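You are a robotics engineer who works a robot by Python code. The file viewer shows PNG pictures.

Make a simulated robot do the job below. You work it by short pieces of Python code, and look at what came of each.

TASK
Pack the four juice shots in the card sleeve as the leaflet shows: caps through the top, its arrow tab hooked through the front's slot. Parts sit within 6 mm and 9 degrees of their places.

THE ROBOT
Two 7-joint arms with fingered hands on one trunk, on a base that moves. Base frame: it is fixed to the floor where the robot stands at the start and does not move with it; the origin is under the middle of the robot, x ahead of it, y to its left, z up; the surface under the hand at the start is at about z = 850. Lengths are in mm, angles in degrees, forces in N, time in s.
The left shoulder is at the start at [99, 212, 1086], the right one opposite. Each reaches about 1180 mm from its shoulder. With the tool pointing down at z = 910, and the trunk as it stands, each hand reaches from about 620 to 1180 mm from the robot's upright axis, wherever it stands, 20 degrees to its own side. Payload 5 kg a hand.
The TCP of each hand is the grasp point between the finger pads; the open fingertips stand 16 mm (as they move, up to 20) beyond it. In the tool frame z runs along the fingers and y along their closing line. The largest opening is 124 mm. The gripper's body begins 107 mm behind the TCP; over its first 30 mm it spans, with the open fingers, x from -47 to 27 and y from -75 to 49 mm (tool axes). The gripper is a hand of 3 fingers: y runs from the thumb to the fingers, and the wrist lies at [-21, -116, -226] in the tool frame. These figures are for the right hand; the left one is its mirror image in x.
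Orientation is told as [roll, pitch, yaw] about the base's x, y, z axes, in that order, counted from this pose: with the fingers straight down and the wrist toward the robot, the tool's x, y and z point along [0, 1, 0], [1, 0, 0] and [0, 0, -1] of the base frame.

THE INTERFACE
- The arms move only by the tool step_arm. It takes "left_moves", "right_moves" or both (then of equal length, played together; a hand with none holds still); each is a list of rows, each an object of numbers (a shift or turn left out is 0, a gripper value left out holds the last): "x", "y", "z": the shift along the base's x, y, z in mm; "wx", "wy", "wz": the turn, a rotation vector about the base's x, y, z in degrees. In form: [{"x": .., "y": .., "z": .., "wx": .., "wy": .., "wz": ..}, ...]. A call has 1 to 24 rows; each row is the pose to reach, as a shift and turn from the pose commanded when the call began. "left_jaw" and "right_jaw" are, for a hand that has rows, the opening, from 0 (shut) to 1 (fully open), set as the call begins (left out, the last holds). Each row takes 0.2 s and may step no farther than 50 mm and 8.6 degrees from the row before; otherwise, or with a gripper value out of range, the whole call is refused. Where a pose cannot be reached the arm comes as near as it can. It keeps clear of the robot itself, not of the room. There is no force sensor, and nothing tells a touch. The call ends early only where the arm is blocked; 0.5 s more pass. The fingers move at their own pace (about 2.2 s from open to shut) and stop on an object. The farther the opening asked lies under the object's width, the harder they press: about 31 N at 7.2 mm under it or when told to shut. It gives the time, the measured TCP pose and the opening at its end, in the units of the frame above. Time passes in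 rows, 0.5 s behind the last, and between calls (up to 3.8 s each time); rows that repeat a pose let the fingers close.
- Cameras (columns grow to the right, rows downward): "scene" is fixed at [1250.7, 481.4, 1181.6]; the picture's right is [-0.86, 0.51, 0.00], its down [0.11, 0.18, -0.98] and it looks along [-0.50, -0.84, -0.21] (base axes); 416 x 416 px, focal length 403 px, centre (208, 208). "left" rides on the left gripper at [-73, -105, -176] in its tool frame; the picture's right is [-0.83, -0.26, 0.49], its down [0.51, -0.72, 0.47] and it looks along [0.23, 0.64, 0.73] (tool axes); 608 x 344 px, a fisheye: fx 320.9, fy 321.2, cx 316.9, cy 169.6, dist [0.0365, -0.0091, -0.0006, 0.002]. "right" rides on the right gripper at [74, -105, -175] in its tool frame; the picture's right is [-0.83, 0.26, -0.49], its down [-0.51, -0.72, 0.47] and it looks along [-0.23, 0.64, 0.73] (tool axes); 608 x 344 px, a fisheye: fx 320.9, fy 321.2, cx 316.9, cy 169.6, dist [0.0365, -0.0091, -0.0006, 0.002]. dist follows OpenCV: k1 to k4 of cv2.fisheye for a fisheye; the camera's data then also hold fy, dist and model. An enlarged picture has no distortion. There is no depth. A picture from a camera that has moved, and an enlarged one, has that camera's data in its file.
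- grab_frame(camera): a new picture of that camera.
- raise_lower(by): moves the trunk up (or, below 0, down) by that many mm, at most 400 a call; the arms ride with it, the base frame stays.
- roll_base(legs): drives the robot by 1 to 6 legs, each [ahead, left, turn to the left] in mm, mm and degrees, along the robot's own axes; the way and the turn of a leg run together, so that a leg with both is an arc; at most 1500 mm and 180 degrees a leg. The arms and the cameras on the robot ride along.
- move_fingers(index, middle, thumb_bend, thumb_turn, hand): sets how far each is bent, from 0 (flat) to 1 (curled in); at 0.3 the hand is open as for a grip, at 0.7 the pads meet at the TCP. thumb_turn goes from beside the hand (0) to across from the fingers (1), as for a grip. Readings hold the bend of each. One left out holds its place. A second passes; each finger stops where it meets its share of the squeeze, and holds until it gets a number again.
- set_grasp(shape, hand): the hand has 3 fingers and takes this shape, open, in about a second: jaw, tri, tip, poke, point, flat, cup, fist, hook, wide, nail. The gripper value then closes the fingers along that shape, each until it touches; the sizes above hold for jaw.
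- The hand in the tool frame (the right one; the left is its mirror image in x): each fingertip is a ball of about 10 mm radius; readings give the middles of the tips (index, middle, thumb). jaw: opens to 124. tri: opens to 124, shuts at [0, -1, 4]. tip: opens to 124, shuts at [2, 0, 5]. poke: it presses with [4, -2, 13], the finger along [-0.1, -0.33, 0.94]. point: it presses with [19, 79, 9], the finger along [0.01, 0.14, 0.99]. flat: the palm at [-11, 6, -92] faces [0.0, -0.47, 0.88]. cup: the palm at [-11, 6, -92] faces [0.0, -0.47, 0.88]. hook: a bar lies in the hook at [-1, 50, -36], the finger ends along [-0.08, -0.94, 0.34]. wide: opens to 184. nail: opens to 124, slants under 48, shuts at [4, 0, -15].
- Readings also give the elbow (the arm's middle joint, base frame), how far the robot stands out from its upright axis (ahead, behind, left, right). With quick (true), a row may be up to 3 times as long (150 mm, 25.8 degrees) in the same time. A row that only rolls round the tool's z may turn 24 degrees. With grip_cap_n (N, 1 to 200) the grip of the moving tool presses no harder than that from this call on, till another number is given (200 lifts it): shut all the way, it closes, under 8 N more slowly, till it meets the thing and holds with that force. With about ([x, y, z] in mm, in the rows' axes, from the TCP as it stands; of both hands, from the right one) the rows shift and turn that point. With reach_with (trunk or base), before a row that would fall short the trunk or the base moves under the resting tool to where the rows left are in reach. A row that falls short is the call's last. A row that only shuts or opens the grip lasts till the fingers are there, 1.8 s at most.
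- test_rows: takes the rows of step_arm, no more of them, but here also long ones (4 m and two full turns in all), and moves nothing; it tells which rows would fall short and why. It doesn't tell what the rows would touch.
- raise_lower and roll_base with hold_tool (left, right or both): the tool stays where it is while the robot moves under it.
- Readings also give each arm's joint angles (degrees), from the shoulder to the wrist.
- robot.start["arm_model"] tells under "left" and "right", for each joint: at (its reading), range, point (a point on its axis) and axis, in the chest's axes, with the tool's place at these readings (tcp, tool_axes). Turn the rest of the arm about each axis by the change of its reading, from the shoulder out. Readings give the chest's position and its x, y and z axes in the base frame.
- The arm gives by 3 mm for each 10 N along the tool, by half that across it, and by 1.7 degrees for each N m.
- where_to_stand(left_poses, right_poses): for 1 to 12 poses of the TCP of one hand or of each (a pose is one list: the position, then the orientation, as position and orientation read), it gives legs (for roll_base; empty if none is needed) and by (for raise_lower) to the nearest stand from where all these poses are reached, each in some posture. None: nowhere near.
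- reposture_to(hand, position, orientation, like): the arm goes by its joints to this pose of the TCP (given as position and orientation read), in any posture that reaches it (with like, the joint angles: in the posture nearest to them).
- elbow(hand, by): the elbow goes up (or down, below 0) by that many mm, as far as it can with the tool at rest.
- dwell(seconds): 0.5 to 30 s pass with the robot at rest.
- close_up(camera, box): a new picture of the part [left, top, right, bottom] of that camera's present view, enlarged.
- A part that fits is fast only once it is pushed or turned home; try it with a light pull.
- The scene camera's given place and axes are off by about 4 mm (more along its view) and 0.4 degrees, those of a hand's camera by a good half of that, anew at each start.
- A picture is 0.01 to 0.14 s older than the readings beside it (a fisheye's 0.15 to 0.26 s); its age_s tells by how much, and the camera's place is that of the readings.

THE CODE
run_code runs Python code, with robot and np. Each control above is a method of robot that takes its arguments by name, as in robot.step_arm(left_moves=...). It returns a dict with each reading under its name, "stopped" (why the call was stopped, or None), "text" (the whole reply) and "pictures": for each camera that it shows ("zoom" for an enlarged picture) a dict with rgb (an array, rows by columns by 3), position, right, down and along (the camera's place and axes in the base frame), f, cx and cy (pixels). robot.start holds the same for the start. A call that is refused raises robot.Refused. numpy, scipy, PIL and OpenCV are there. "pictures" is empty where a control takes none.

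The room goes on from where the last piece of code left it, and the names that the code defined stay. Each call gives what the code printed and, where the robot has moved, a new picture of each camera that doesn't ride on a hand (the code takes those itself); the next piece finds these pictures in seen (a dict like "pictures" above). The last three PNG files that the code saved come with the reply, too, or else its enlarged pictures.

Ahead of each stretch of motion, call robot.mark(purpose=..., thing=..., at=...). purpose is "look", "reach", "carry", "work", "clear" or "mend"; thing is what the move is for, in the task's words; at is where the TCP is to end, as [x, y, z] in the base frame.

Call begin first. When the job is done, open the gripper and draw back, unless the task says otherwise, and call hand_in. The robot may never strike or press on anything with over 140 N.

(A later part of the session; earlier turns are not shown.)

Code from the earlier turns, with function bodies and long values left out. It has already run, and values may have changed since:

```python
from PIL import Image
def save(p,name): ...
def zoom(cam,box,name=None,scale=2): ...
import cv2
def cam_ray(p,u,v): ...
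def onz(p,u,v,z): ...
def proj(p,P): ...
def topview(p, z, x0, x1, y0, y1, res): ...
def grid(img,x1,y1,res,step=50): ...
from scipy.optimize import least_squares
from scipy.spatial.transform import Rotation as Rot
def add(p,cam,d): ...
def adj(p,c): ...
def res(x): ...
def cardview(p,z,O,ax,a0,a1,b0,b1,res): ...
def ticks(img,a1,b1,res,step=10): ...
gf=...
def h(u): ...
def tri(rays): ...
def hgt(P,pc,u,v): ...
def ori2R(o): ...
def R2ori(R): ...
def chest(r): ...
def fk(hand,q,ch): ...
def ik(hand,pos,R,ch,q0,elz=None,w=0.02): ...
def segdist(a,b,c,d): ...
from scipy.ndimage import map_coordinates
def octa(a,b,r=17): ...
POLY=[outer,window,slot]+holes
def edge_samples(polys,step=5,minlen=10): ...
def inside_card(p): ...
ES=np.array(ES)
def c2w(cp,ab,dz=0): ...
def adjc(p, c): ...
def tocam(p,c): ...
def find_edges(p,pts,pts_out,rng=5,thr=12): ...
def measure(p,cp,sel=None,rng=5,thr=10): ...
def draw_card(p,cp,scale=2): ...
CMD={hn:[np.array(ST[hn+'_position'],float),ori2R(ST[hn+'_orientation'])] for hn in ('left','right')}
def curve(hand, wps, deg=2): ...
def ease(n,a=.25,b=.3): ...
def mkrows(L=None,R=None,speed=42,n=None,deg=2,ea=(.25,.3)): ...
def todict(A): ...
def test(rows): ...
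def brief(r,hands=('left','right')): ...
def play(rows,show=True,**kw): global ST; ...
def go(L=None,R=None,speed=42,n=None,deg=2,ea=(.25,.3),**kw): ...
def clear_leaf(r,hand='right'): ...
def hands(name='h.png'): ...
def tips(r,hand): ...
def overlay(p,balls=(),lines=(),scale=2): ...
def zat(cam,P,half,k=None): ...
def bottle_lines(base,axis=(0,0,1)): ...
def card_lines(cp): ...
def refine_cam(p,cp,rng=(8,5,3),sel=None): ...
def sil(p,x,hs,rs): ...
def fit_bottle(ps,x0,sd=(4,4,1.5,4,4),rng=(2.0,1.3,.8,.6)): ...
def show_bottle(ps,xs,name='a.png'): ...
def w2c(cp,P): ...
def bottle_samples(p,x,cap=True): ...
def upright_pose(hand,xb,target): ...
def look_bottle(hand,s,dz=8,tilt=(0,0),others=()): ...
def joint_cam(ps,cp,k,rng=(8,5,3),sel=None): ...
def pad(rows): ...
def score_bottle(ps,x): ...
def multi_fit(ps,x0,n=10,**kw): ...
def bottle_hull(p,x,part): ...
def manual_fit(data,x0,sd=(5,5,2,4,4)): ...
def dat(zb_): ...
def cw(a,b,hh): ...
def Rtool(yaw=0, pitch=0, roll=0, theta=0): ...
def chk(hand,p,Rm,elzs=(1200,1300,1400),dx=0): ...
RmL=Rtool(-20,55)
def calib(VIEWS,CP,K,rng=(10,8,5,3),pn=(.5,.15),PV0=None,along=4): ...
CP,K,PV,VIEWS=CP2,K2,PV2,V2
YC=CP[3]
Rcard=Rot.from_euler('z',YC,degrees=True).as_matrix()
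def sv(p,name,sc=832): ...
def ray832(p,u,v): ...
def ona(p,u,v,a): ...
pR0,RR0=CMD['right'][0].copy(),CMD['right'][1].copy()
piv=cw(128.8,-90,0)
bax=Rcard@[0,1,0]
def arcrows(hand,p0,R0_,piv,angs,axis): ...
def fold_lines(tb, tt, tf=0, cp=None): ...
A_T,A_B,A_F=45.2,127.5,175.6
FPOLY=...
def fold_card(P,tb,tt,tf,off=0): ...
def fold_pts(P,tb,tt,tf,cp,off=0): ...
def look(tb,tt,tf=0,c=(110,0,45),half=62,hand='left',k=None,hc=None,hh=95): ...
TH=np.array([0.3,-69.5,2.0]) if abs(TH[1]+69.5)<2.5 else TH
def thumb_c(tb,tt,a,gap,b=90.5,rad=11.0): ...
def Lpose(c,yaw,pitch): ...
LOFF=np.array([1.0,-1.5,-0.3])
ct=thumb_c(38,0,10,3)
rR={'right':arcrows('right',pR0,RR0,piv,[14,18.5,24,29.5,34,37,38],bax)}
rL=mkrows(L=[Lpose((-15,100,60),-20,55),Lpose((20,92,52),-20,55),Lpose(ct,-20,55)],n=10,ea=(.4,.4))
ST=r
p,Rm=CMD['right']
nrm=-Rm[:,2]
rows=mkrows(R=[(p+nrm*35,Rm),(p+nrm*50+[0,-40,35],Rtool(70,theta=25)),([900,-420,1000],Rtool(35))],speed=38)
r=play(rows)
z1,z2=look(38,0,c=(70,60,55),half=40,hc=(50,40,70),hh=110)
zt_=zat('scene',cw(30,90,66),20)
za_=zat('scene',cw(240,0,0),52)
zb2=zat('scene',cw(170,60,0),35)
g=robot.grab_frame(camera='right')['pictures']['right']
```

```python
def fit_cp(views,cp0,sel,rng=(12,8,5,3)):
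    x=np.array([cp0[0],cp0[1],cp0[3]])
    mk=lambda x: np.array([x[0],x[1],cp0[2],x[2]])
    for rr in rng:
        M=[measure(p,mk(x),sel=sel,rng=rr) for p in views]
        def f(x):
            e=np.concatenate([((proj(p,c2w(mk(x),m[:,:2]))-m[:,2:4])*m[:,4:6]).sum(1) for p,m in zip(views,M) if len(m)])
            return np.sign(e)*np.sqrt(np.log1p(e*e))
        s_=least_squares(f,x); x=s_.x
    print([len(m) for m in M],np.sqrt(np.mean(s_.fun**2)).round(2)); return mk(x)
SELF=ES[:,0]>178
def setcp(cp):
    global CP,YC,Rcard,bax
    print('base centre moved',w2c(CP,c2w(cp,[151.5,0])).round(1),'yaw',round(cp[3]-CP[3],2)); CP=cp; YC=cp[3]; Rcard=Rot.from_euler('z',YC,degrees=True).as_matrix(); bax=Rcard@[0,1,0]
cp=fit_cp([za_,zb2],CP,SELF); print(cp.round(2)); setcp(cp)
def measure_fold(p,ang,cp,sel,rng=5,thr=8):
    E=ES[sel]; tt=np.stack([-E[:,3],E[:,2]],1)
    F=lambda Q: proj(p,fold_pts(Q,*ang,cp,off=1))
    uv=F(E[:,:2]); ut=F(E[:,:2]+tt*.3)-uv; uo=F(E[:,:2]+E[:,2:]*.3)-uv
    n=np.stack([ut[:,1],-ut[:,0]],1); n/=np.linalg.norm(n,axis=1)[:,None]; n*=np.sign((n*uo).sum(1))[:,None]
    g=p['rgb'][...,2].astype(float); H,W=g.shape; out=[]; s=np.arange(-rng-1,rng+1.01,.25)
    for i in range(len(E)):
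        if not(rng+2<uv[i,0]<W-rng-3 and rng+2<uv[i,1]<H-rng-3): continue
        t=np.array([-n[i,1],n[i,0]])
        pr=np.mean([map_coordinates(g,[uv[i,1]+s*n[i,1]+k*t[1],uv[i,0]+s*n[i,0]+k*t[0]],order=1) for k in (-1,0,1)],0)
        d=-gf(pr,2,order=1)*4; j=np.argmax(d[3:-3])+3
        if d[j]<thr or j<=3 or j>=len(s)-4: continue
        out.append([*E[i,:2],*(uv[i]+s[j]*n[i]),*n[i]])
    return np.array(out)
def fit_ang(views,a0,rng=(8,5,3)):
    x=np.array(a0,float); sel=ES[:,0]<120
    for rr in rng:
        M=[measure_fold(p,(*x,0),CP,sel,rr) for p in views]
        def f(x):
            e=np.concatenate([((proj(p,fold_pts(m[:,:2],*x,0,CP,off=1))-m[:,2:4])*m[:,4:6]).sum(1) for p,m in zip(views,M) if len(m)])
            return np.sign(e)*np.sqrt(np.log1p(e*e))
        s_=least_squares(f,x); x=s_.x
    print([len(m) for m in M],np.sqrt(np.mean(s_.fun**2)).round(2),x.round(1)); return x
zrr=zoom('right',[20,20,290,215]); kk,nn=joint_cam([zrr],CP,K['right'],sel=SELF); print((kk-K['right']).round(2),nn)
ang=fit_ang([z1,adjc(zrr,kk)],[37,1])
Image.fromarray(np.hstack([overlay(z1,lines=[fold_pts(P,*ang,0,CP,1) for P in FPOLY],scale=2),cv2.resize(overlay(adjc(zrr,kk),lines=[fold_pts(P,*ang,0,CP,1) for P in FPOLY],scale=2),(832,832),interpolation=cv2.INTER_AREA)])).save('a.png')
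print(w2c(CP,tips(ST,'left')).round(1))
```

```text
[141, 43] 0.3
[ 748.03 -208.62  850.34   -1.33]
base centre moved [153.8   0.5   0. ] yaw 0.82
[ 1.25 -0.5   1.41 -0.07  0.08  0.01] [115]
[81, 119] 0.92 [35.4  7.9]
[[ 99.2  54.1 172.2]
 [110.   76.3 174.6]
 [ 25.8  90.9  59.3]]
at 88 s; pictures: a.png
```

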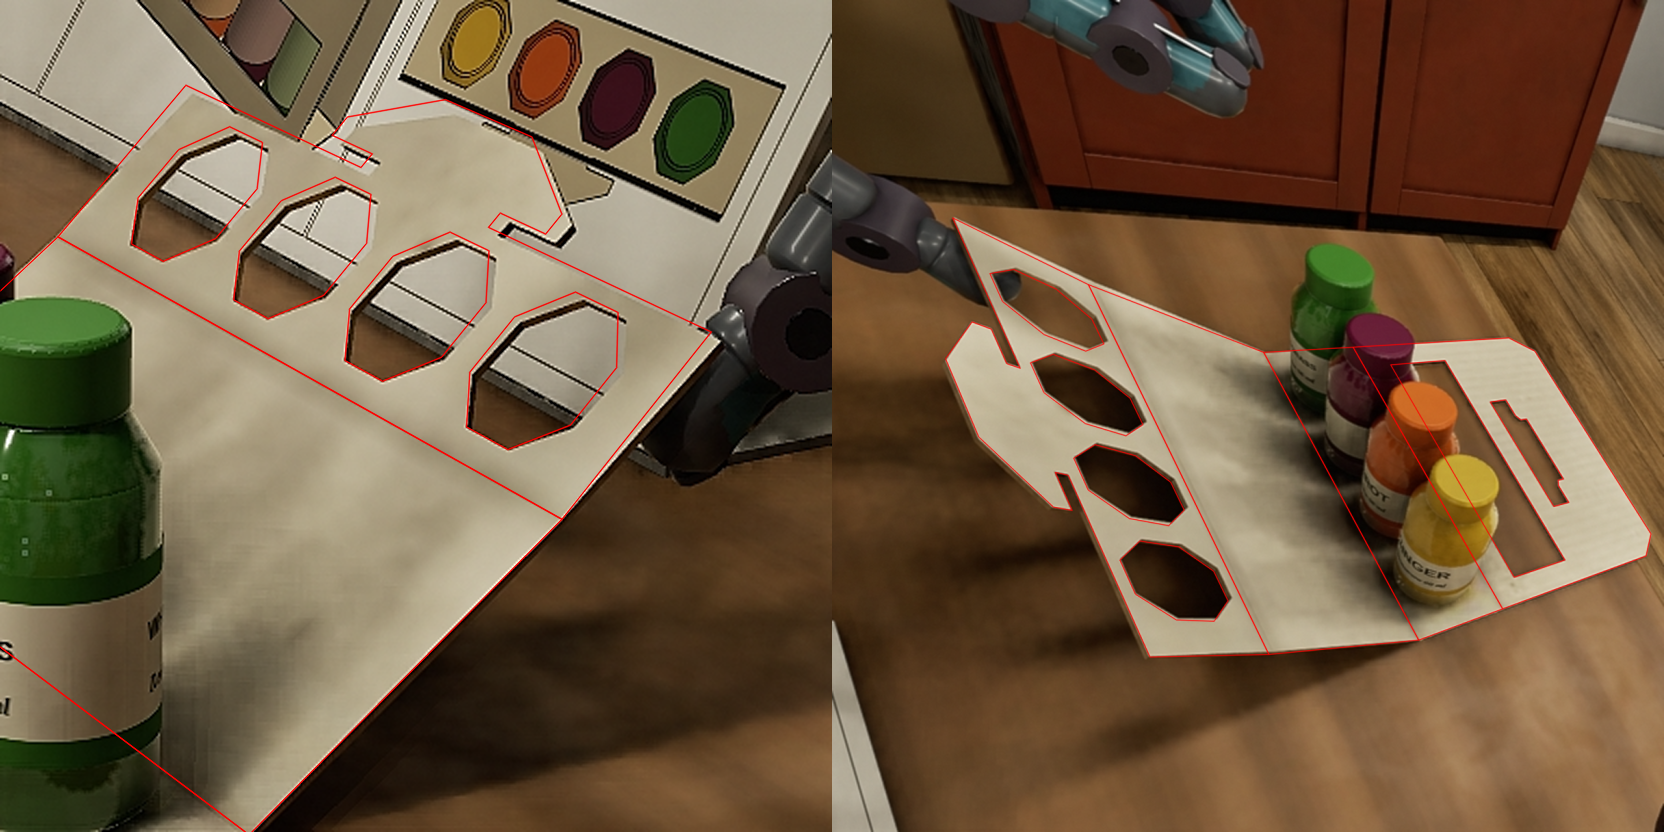

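```python
TH=np.array([0,-71.3,2.2])
cur=w2c(CP,CMD['left'][0]+CMD['left'][1]@TH-LOFF); print(cur.round(1))
def Lrows(states,yaw=-20):
    out=[]; pc,Rc=CMD['left']
    for c_,pi in states:
        p,Rm=Lpose(c_,yaw,pi); out.append(np.r_[p-pc,np.degrees(Rot.from_matrix(Rm@Rc.T).as_rotvec())])
    return np.array(out)
e=ease(9)
st=[(thumb_c(36+(82-36)*u,3+4*u,10,2.0*(1-u)),55-12*u) for u in e]
print(np.round([s_[0] for s_ in st]))
robot.mark(purpose='work',thing="card sleeve's back (fold it up)",at=list(Lpose(st[-1][0],-20,43)[0].round()))
rows={'left':Lrows(st)}; test(rows); r=play(rows); print(r['left_fingertips'],r['left_bend'],w2c(CP,tips(r,'left')).round(1))
def look2(ang,tf=0,c=(135,20,65),half=52,rbox=None):
    z1=zat('scene',cw(*c),half); zr_=zat('right',cw(140,0,60),105,kk)
    Image.fromarray(overlay(z1,lines=fold_lines(*ang,tf))).save('a.png'); Image.fromarray(overlay(zr_,lines=fold_lines(*ang,tf))).save('b.png'); return z1,zr_
z1,zr_=look2((82,7))
```

```text
[25.5 92.2 60.1]
[[ 27.  90.  62.]
 [ 32.  90.  70.]
 [ 42.  90.  82.]
 [ 53.  90.  92.]
 [ 66.  90. 101.]
 [ 79.  90. 108.]
 [ 92.  90. 113.]
 [101.  90. 115.]
 [103.  90. 115.]]
every row is in reach
left fingertips at the last pose, as now bent (base frame): [[948.0, -168.0, 1060.0], [959.0, -146.0, 1062.0], [856.0, -124.0, 969.0]]
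t 90.9 stopped None
left [900.5, -139.4, 1016.2] [0.1, -43.3, -21.3] cmd [ 901.7 -140.5 1015.8] [  0.  -43.  -21.3] gap 111.0 elbow [570.9, 390.5, 1157.5] q [87.8, 26.2, -91.6, 104.3, -13.0, -57.9, 90.5]
[[-8.5, 68.2, 4.7], [16.1, 71.5, 5.2], [-0.9, -67.8, 2.3]] [0.31, 0.3, 0.38, 0.97] [[197.6  46.7 209.2]
 [208.6  68.9 211.1]
 [105.6  88.2 117.7]]
at 92 s; pictures: scene, a.png, b.png
```

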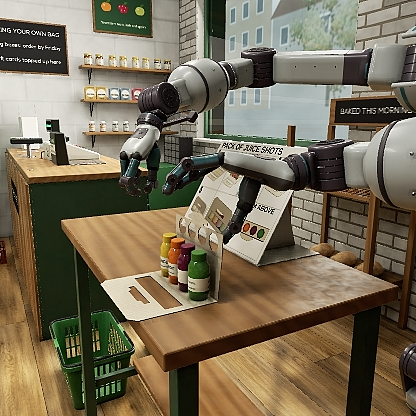

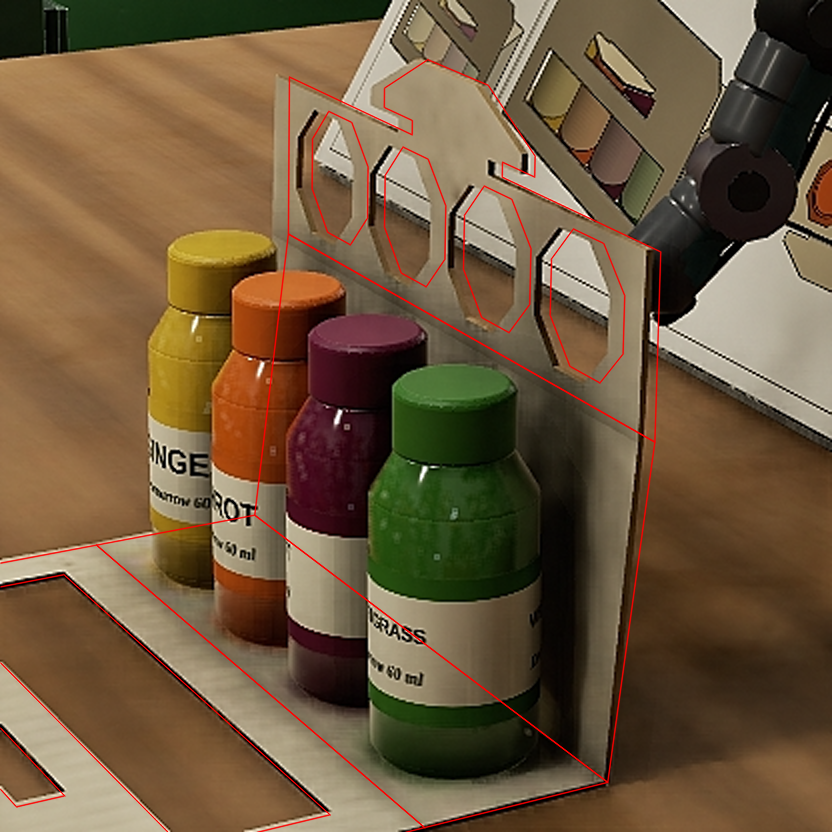

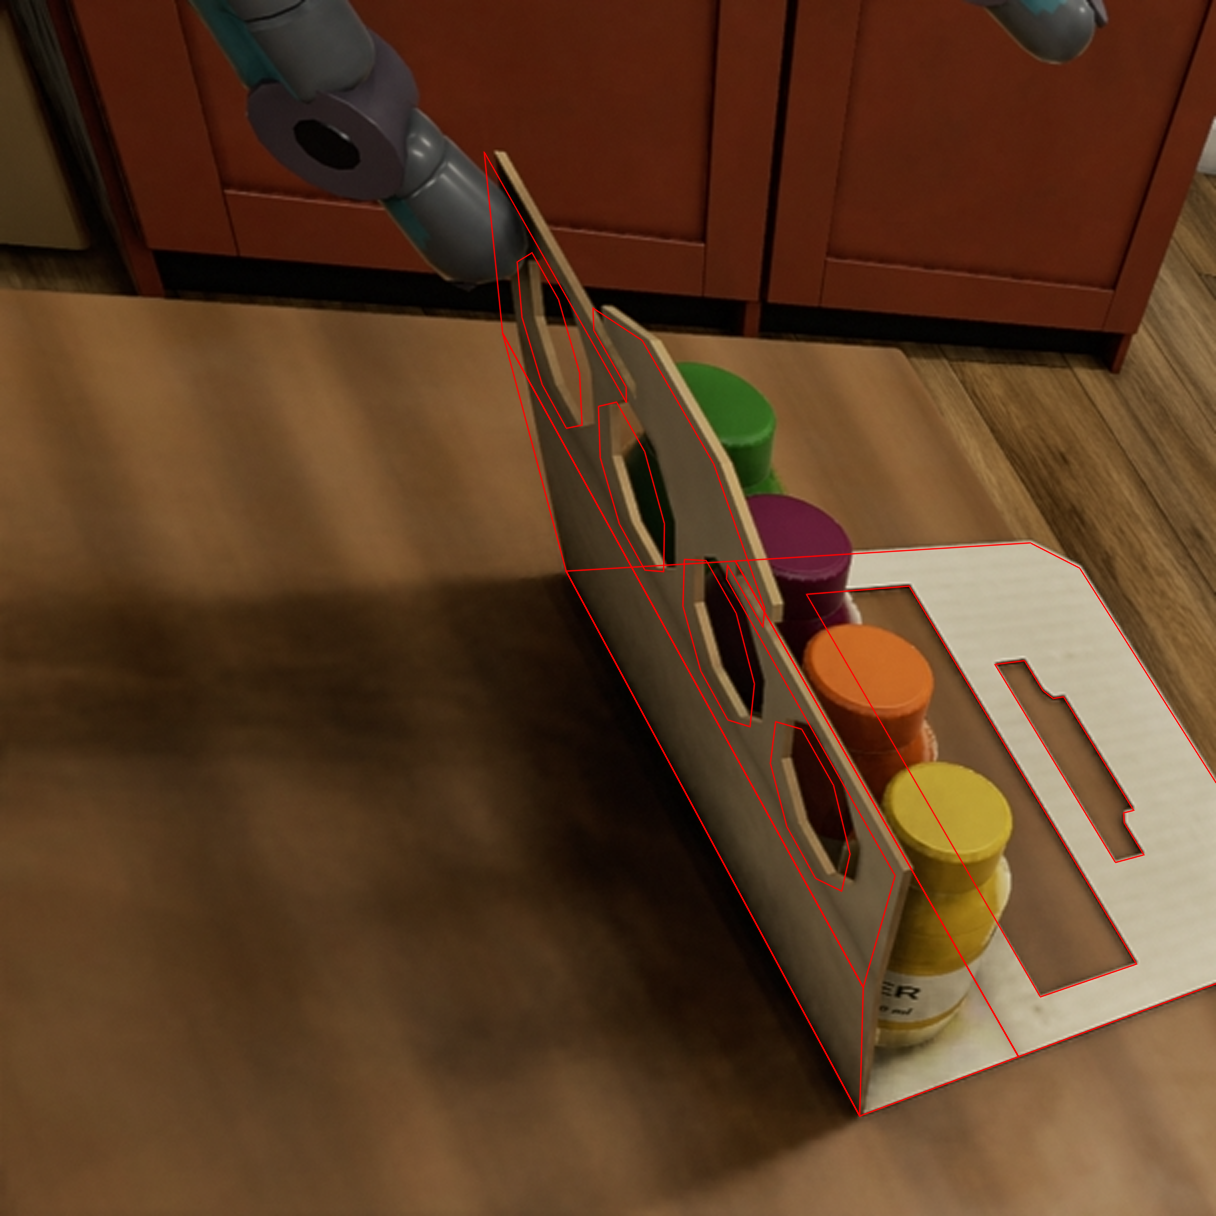

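```python
def fit_ang_pts(data,a0):
    def f(x):
        r=[]
        for p,sc,pts in data:
            for (a,b,off),(u,v) in pts: r+=list(proj(p,fold_pts([(a,b)],x[0],x[1],0,CP,off))[0]-((np.array([u,v])+.5)/sc-.5))
        return r
    s_=least_squares(f,a0); print(s_.x.round(1),np.round(s_.fun,1)); return s_.x
ang=fit_ang_pts([(z1,2,[((0,98,1),(647,250)),((0,-98,1),(276,75)),((A_T,98,1),(637,440))]),(zr_,2,[((0,98,1),(504,152)),((0,-98,1),(912,868))])],[84,4])
th=w2c(CP,tips(ST,'left'))[2]
hinge=fold_card([(A_T,90)],*ang,0)[0]; t_=np.radians(ang.sum()); d=th-hinge
print('thumb along',(-d[0]*np.cos(t_)+d[2]*np.sin(t_)).round(1),'normal',(d[0]*np.sin(t_)+d[2]*np.cos(t_)).round(1))
TH=np.array(ST['left_fingertips'][2])
RAD=-(d[0]*np.sin(t_)+d[2]*np.cos(t_))-1
st=[(thumb_c(tb,tt,8.5,0,rad=RAD),pi) for tb,tt,pi in ((86,4,42.5),(89,4,42),(91.5,6,41.5),(92,12,41),(92,17,40.5))]
print(np.round([s_[0] for s_ in st],1),w2c(CP,CMD['left'][0]+CMD['left'][1]@TH-LOFF).round(1))
robot.mark(purpose='work',thing="card sleeve's top (fold it over the caps)",at=list(Lpose(st[-1][0],-20,40)[0].round()))
zp,zrp=z1,zr_
r=play({'left':Lrows(st)}); print(r['left_fingertips'],r['left_bend'],w2c(CP,tips(r,'left')).round(1))
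z1,zr_=look2((92,17))
Image.fromarray(cv2.resize(np.dstack([zp['rgb'][...,1],z1['rgb'][...,1],z1['rgb'][...,1]]),(832,832),interpolation=cv2.INTER_CUBIC)).save('c.png')
```

```text
[84.6  3.1] [-0.2  0.8  0.6  0.7 -0.   1.4 -0.4  0.2  0.7  0.7]
thumb along 37.3 normal -12.6
[[109.2  90.5 117.8]
 [115.4  90.5 118.6]
 [122.   90.5 119.3]
 [127.   90.5 119.9]
 [130.4  90.5 120. ]] [105.6  88.8 117.8]
t 93.0 stopped None
left [927.6, -139.7, 1016.0] [0.1, -40.5, -21.2] cmd [ 928.5 -140.1 1015.9] [  0.  -40.5 -21.3] gap 111.0 elbow [578.4, 382.7, 1170.8] q [89.6, 25.1, -91.5, 100.2, -7.9, -54.9, 88.8]
[[-8.5, 68.2, 4.7], [16.1, 71.5, 5.2], [0.0, -68.3, 2.2]] [0.31, 0.3, 0.38, 0.97] [[226.7  46.4 206.4]
 [237.7  68.6 208.2]
 [130.4  90.2 119.6]]
at 94 s; pictures: scene, a.png, b.png, c.png
```

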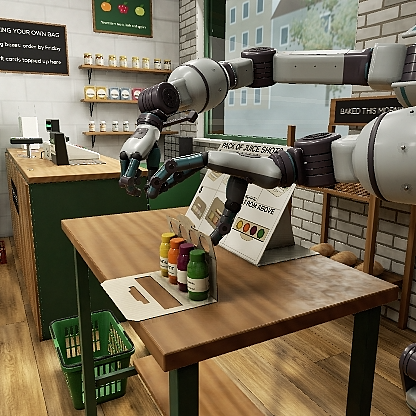

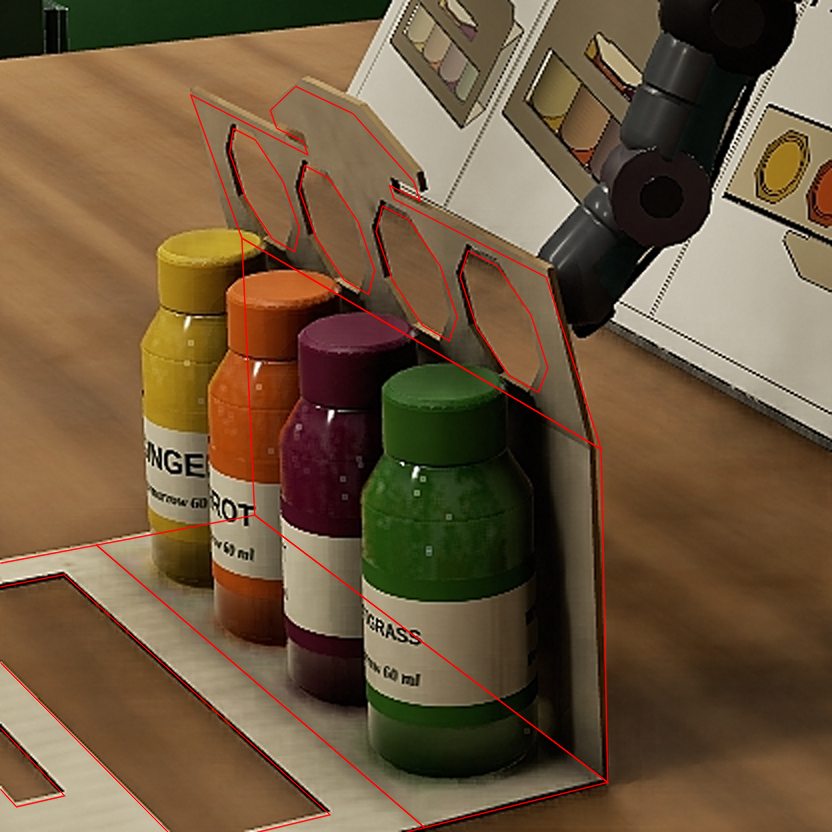

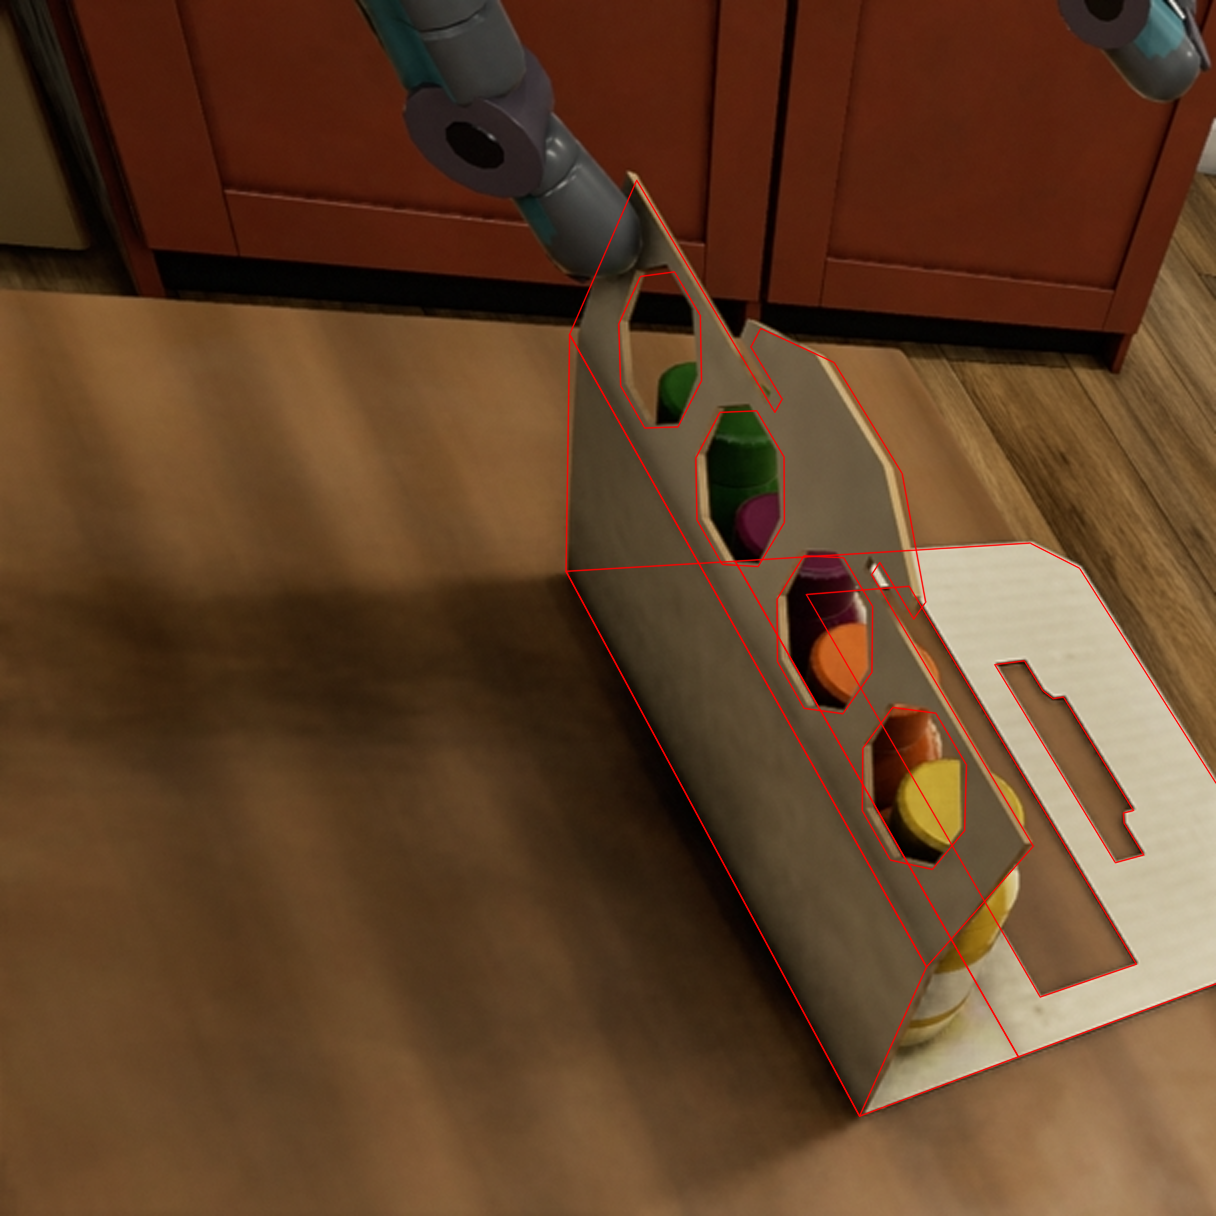

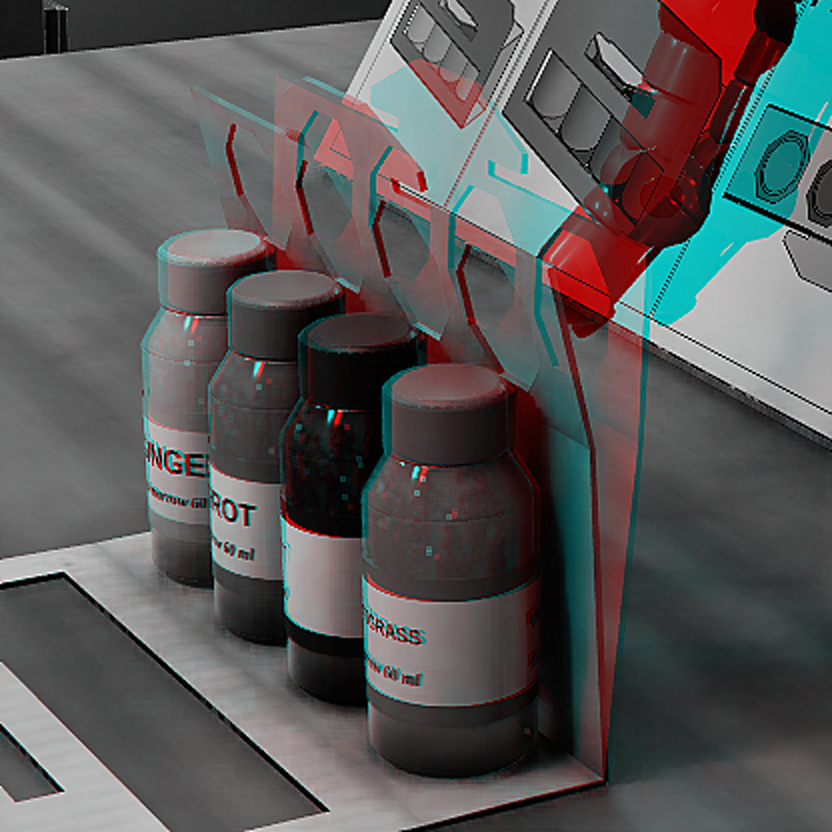

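```python
ang=fit_ang_pts([(z1,2,[((0,98,1),(548,267)),((0,-98,1),(190,88)),((A_T,98,1),(594,445))]),(zr_,2,[((0,98,1),(635,175)),((0,-98,1),(1029,843))])],[93,13])
def thumb_al(tb,tt,along,b=90.5): return thumb_c(tb,tt,A_T-along,0,b=b,rad=RAD)
st=[(thumb_al(tb,tt,al),pi) for tb,tt,al,pi in ((93,16,36,39.5),(92.5,20,35,38),(92,25,34,36.5),(91.5,30,33,35))]
print(np.round([s_[0] for s_ in st],1))
r=play({'left':Lrows(st)}); print(r['left_fingertips'],r['left_bend'],w2c(CP,tips(r,'left')).round(1))
z1,zr_=look2((91.5,30))
Image.fromarray(cv2.resize(np.dstack([zp['rgb'][...,1],z1['rgb'][...,1],z1['rgb'][...,1]]),(832,832),interpolation=cv2.INTER_CUBIC)).save('c.png')
```

```text
[92.9 12.1] [ 0.4  3.3  1.4  1.9 -1.   2.9 -1.3  0.9  0.5  1. ]
[[131.6  90.5 119.3]
 [132.9  90.5 118.4]
 [134.6  90.5 117.3]
 [136.2  90.5 116. ]]
t 97.2 stopped None
left [936.3, -142.0, 1007.2] [-0.1, -35.1, -21.0] cmd [ 938.1 -141.7 1006.8] [  0.  -35.  -21.3] gap 110.5 elbow [590.1, 375.0, 1190.7] q [92.5, 24.0, -92.8, 97.7, 0.9, -53.7, 85.8]
[[-8.5, 68.2, 4.7], [16.1, 71.5, 5.2], [-0.6, -68.0, 0.9]] [0.31, 0.3, 0.38, 0.97] [[238.9  43.3 192.2]
 [250.   65.4 193.7]
 [134.6  89.  117. ]]
at 98 s; pictures: scene, a.png, b.png, c.png
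```

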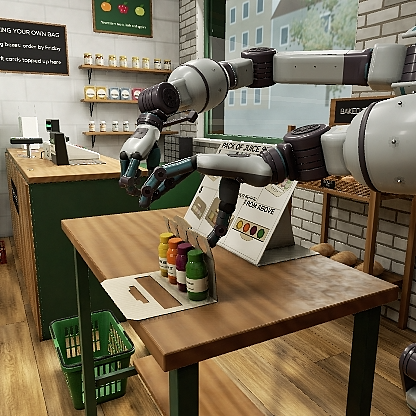

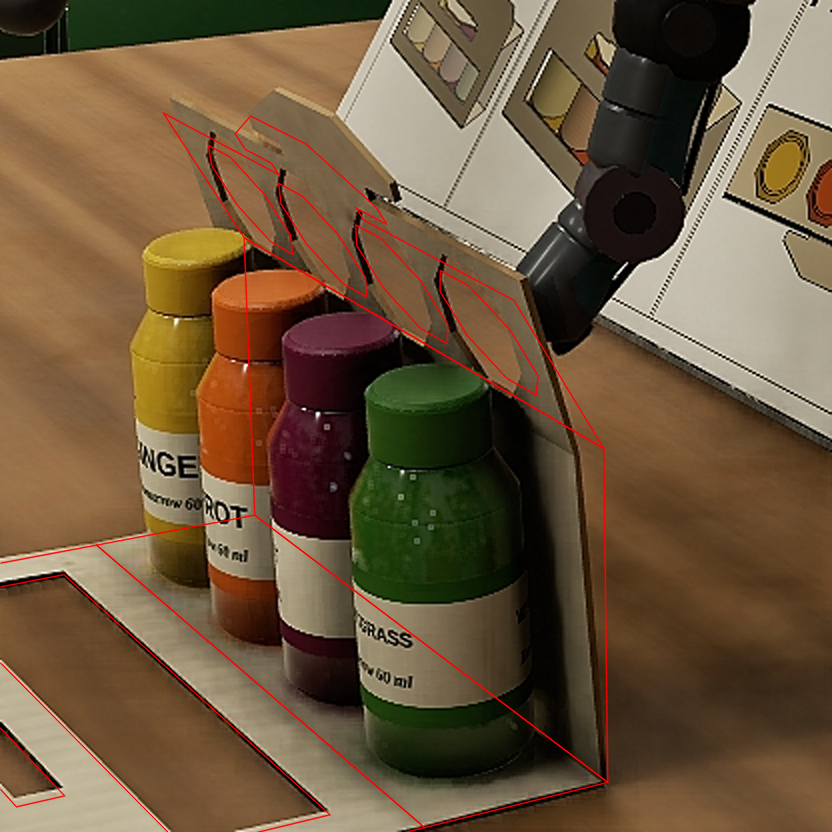

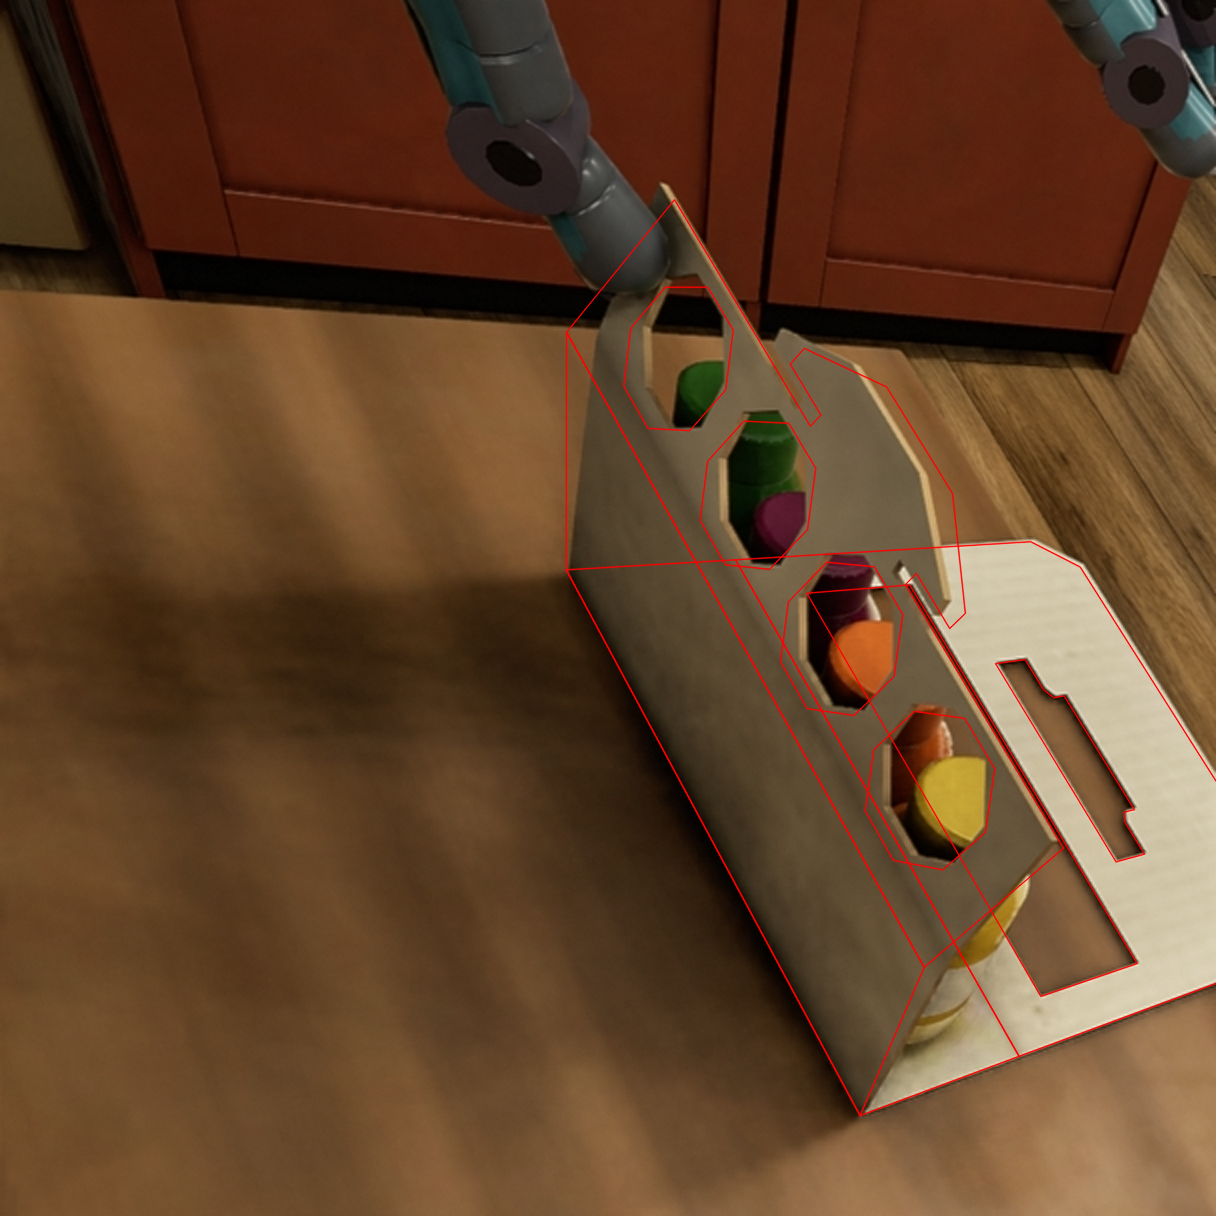

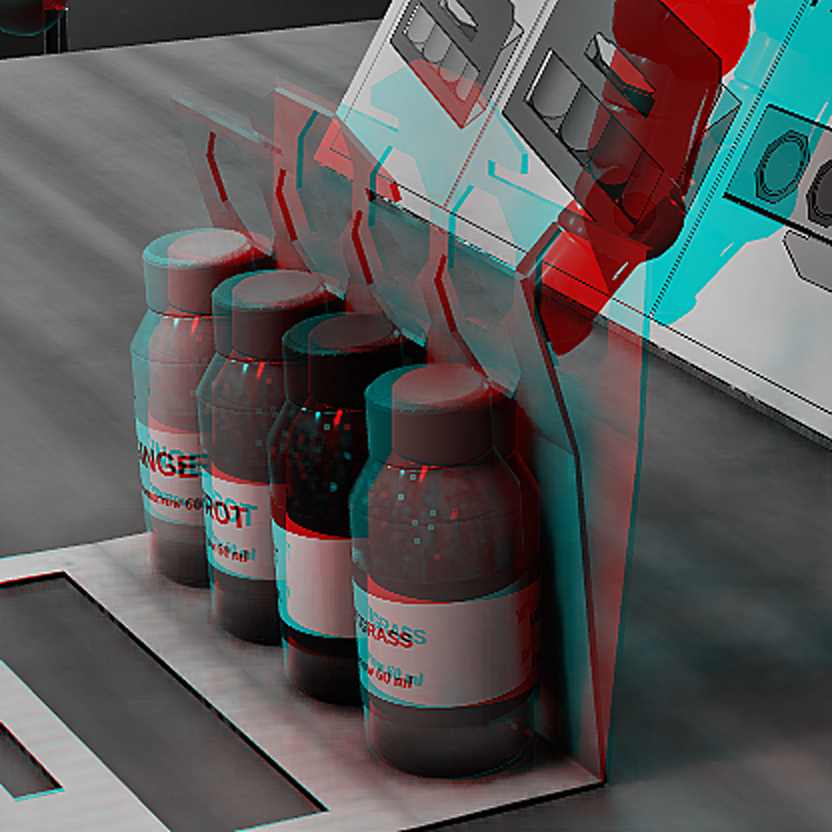

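```python
robot.mark(purpose='mend',thing="card sleeve's top (let the shots stand upright again, take the flap by its edge)",at=list(Lpose((113,90.5,134),-20,35)[0].round()))
st=[((133.5,90.5,116.5),35),((130,90.5,117.5),35),((126,90.5,119),35),((121,90.5,122),35),((116,90.5,127),35),((113,90.5,133),35)]
r=play({'left':Lrows(st)}); print(r['left_fingertips'],r['left_bend'],w2c(CP,tips(r,'left')).round(1))
z1,zr_=look2((86,5))
Image.fromarray(cv2.resize(np.dstack([zp['rgb'][...,1],z1['rgb'][...,1],z1['rgb'][...,1]]),(832,832),interpolation=cv2.INTER_CUBIC)).save('c.png')
```

```text
t 99.6 stopped None
left [913.1, -140.3, 1024.9] [-0.1, -35.2, -21.0] cmd [ 914.9 -141.2 1023.8] [  0.  -35.  -21.3] gap 117.5 elbow [587.4, 381.6, 1194.5] q [92.6, 25.2, -91.9, 102.2, 1.5, -57.0, 84.9]
[[-8.5, 68.2, 4.7], [16.1, 71.5, 5.2], [0.2, -72.7, 1.6]] [0.31, 0.3, 0.33, 0.97] [[215.6  44.5 210. ]
 [226.7  66.6 211.5]
 [108.4  92.  131.3]]
at 100 s; pictures: scene, a.png, b.png, c.png
```

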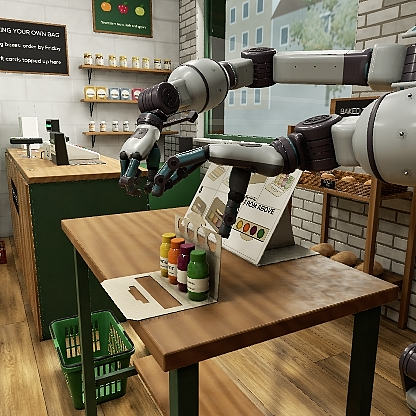

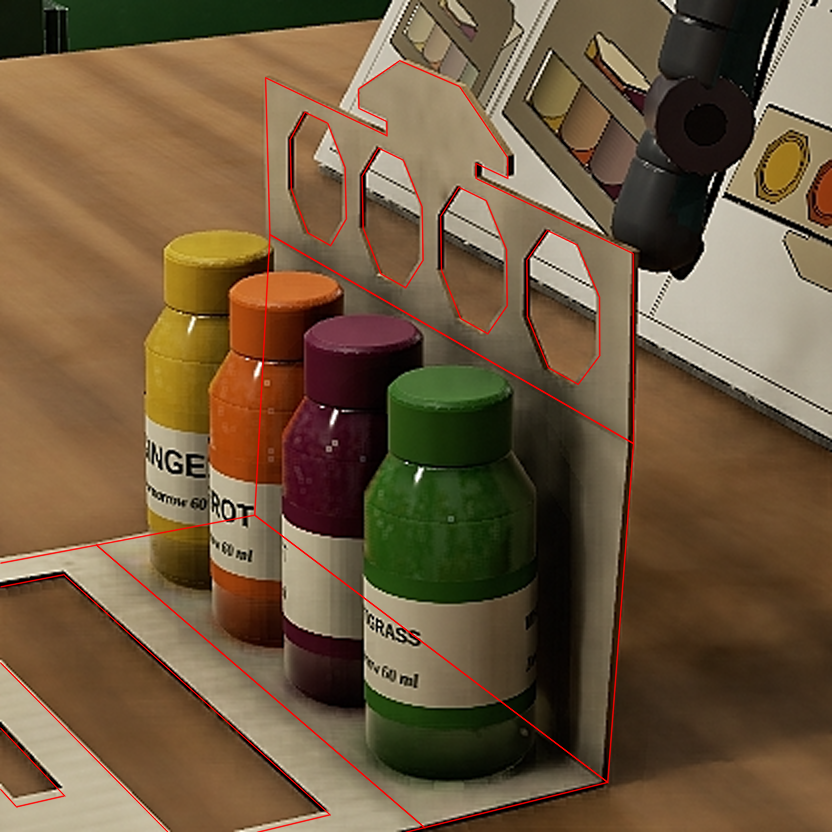

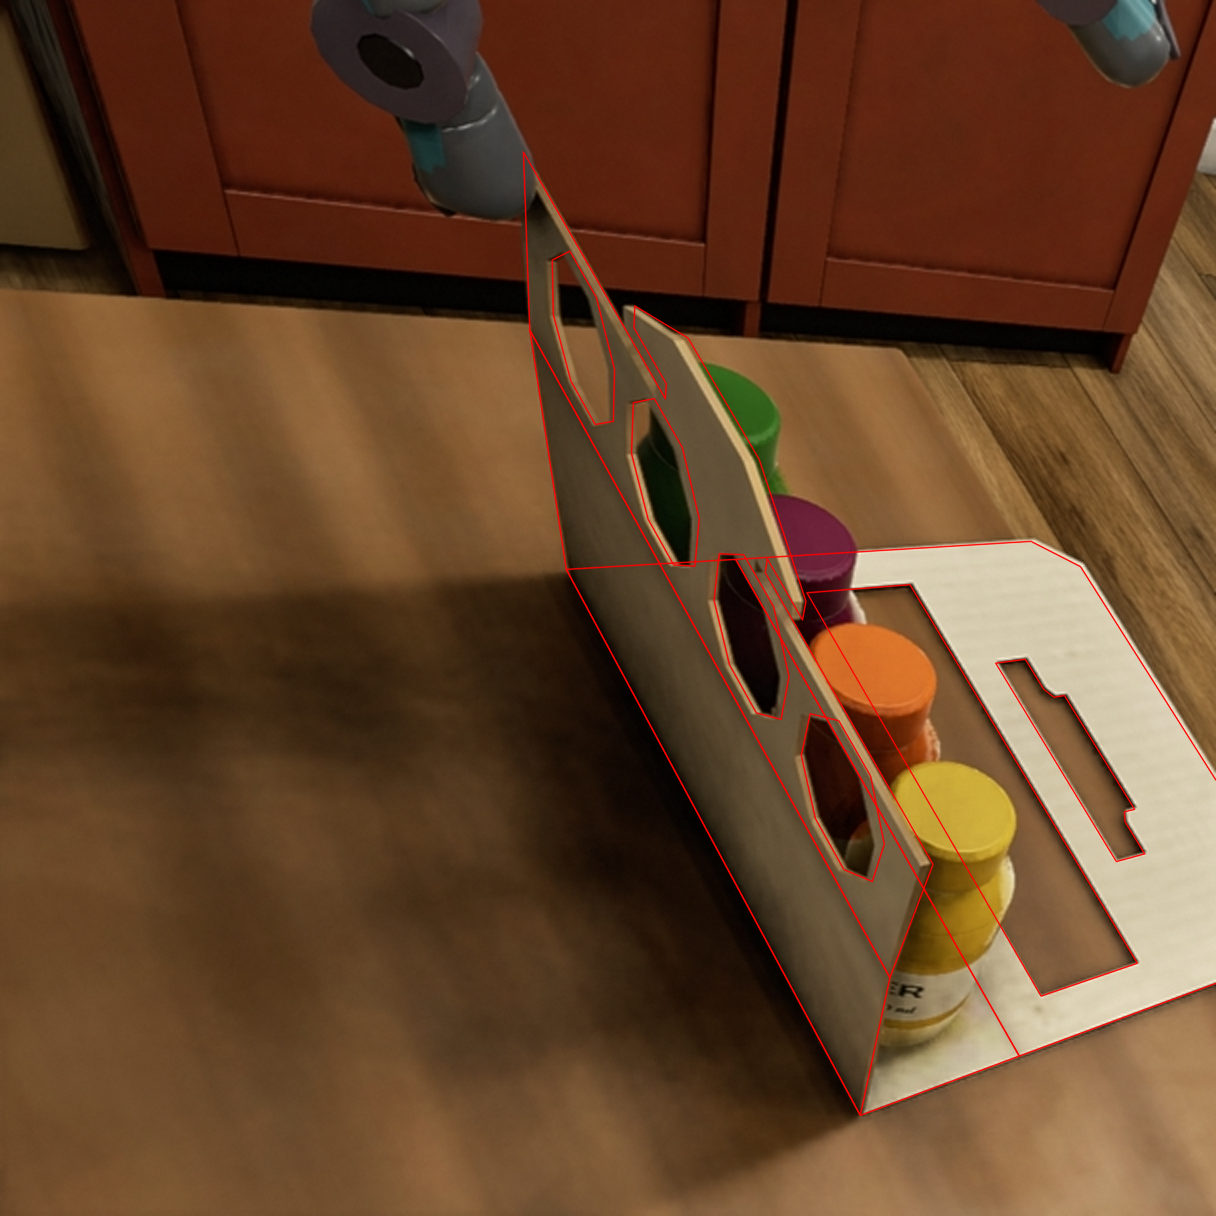

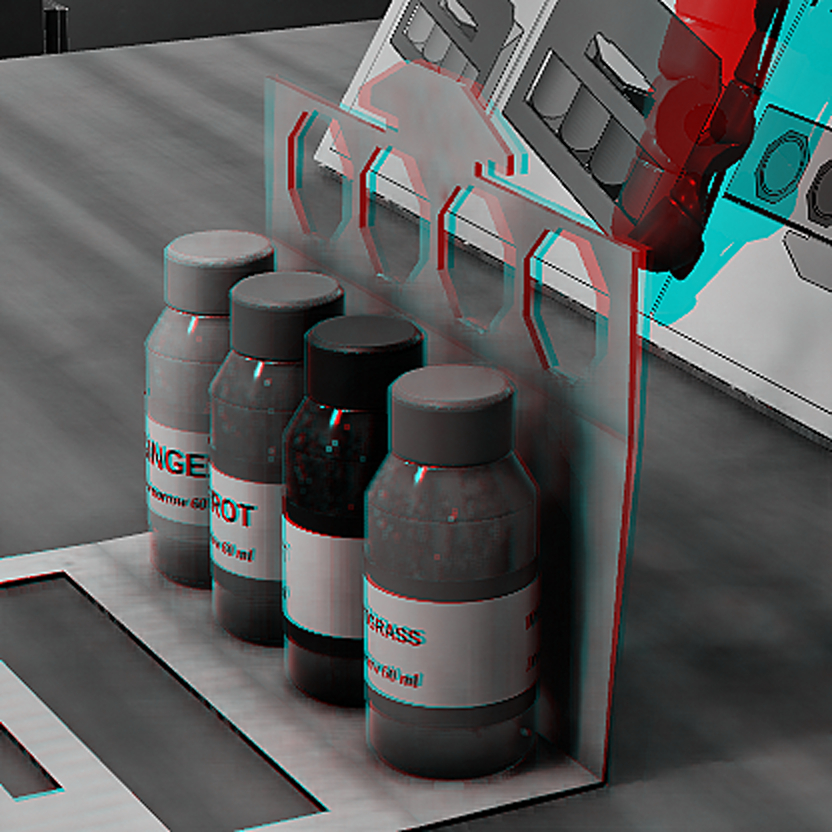

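```python
ang=fit_ang_pts([(z1,2,[((0,98,1),(632,252)),((0,-98,1),(266,77)),((A_T,98,1),(627,440))]),(zr_,2,[((0,-98,1),(930,866))])],[86,4])
print(fold_card([(0,88)],*ang,0))
TH=np.array([0.2,-72.4,1.7]); LOFF=np.array([1.5,-0.9,-0.7])
print(w2c(CP,CMD['left'][0]+CMD['left'][1]@TH-LOFF).round(1))
st=[((110,91,138),35),((115,89.5,141.5),35),((119.5,88.5,141),35),((120.5,88,137.5),35),((120.5,88,135.5),35),((121,88,134),35)]
robot.mark(purpose='work',thing="card sleeve's top (fold it over the caps)",at=list(Lpose(st[-1][0],-20,35)[0].round()))
r=play({'left':Lrows(st)}); print(r['left_fingertips'],r['left_bend'],w2c(CP,tips(r,'left')).round(1))
z1,zr_=look2((80,20))
sv(zat('scene',cw(122,90,130),20),'c.png')
```

```text
[86.3  2.4] [ 1.   0.4  0.1 -0.   0.3  1.9  0.5 -1. ]
[[121.22877919  88.         126.31987509]]
[109.   92.3 131.3]
t 102.0 stopped None
left [926.6, -145.7, 1027.1] [-0.1, -35.2, -21.0] cmd [ 926.8 -145.8 1026.6] [  0.  -35.  -21.3] gap 117.8 elbow [591.8, 374.0, 1198.1] q [93.4, 24.2, -92.2, 100.1, 2.3, -55.9, 84.9]
[[-8.5, 68.2, 4.7], [16.1, 71.5, 5.2], [0.2, -72.7, 1.6]] [0.31, 0.3, 0.33, 0.97] [[229.2  39.4 212.2]
 [240.3  61.5 213.7]
 [122.1  86.9 133.5]]
at 104 s; pictures: scene, a.png, b.png, c.png
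```

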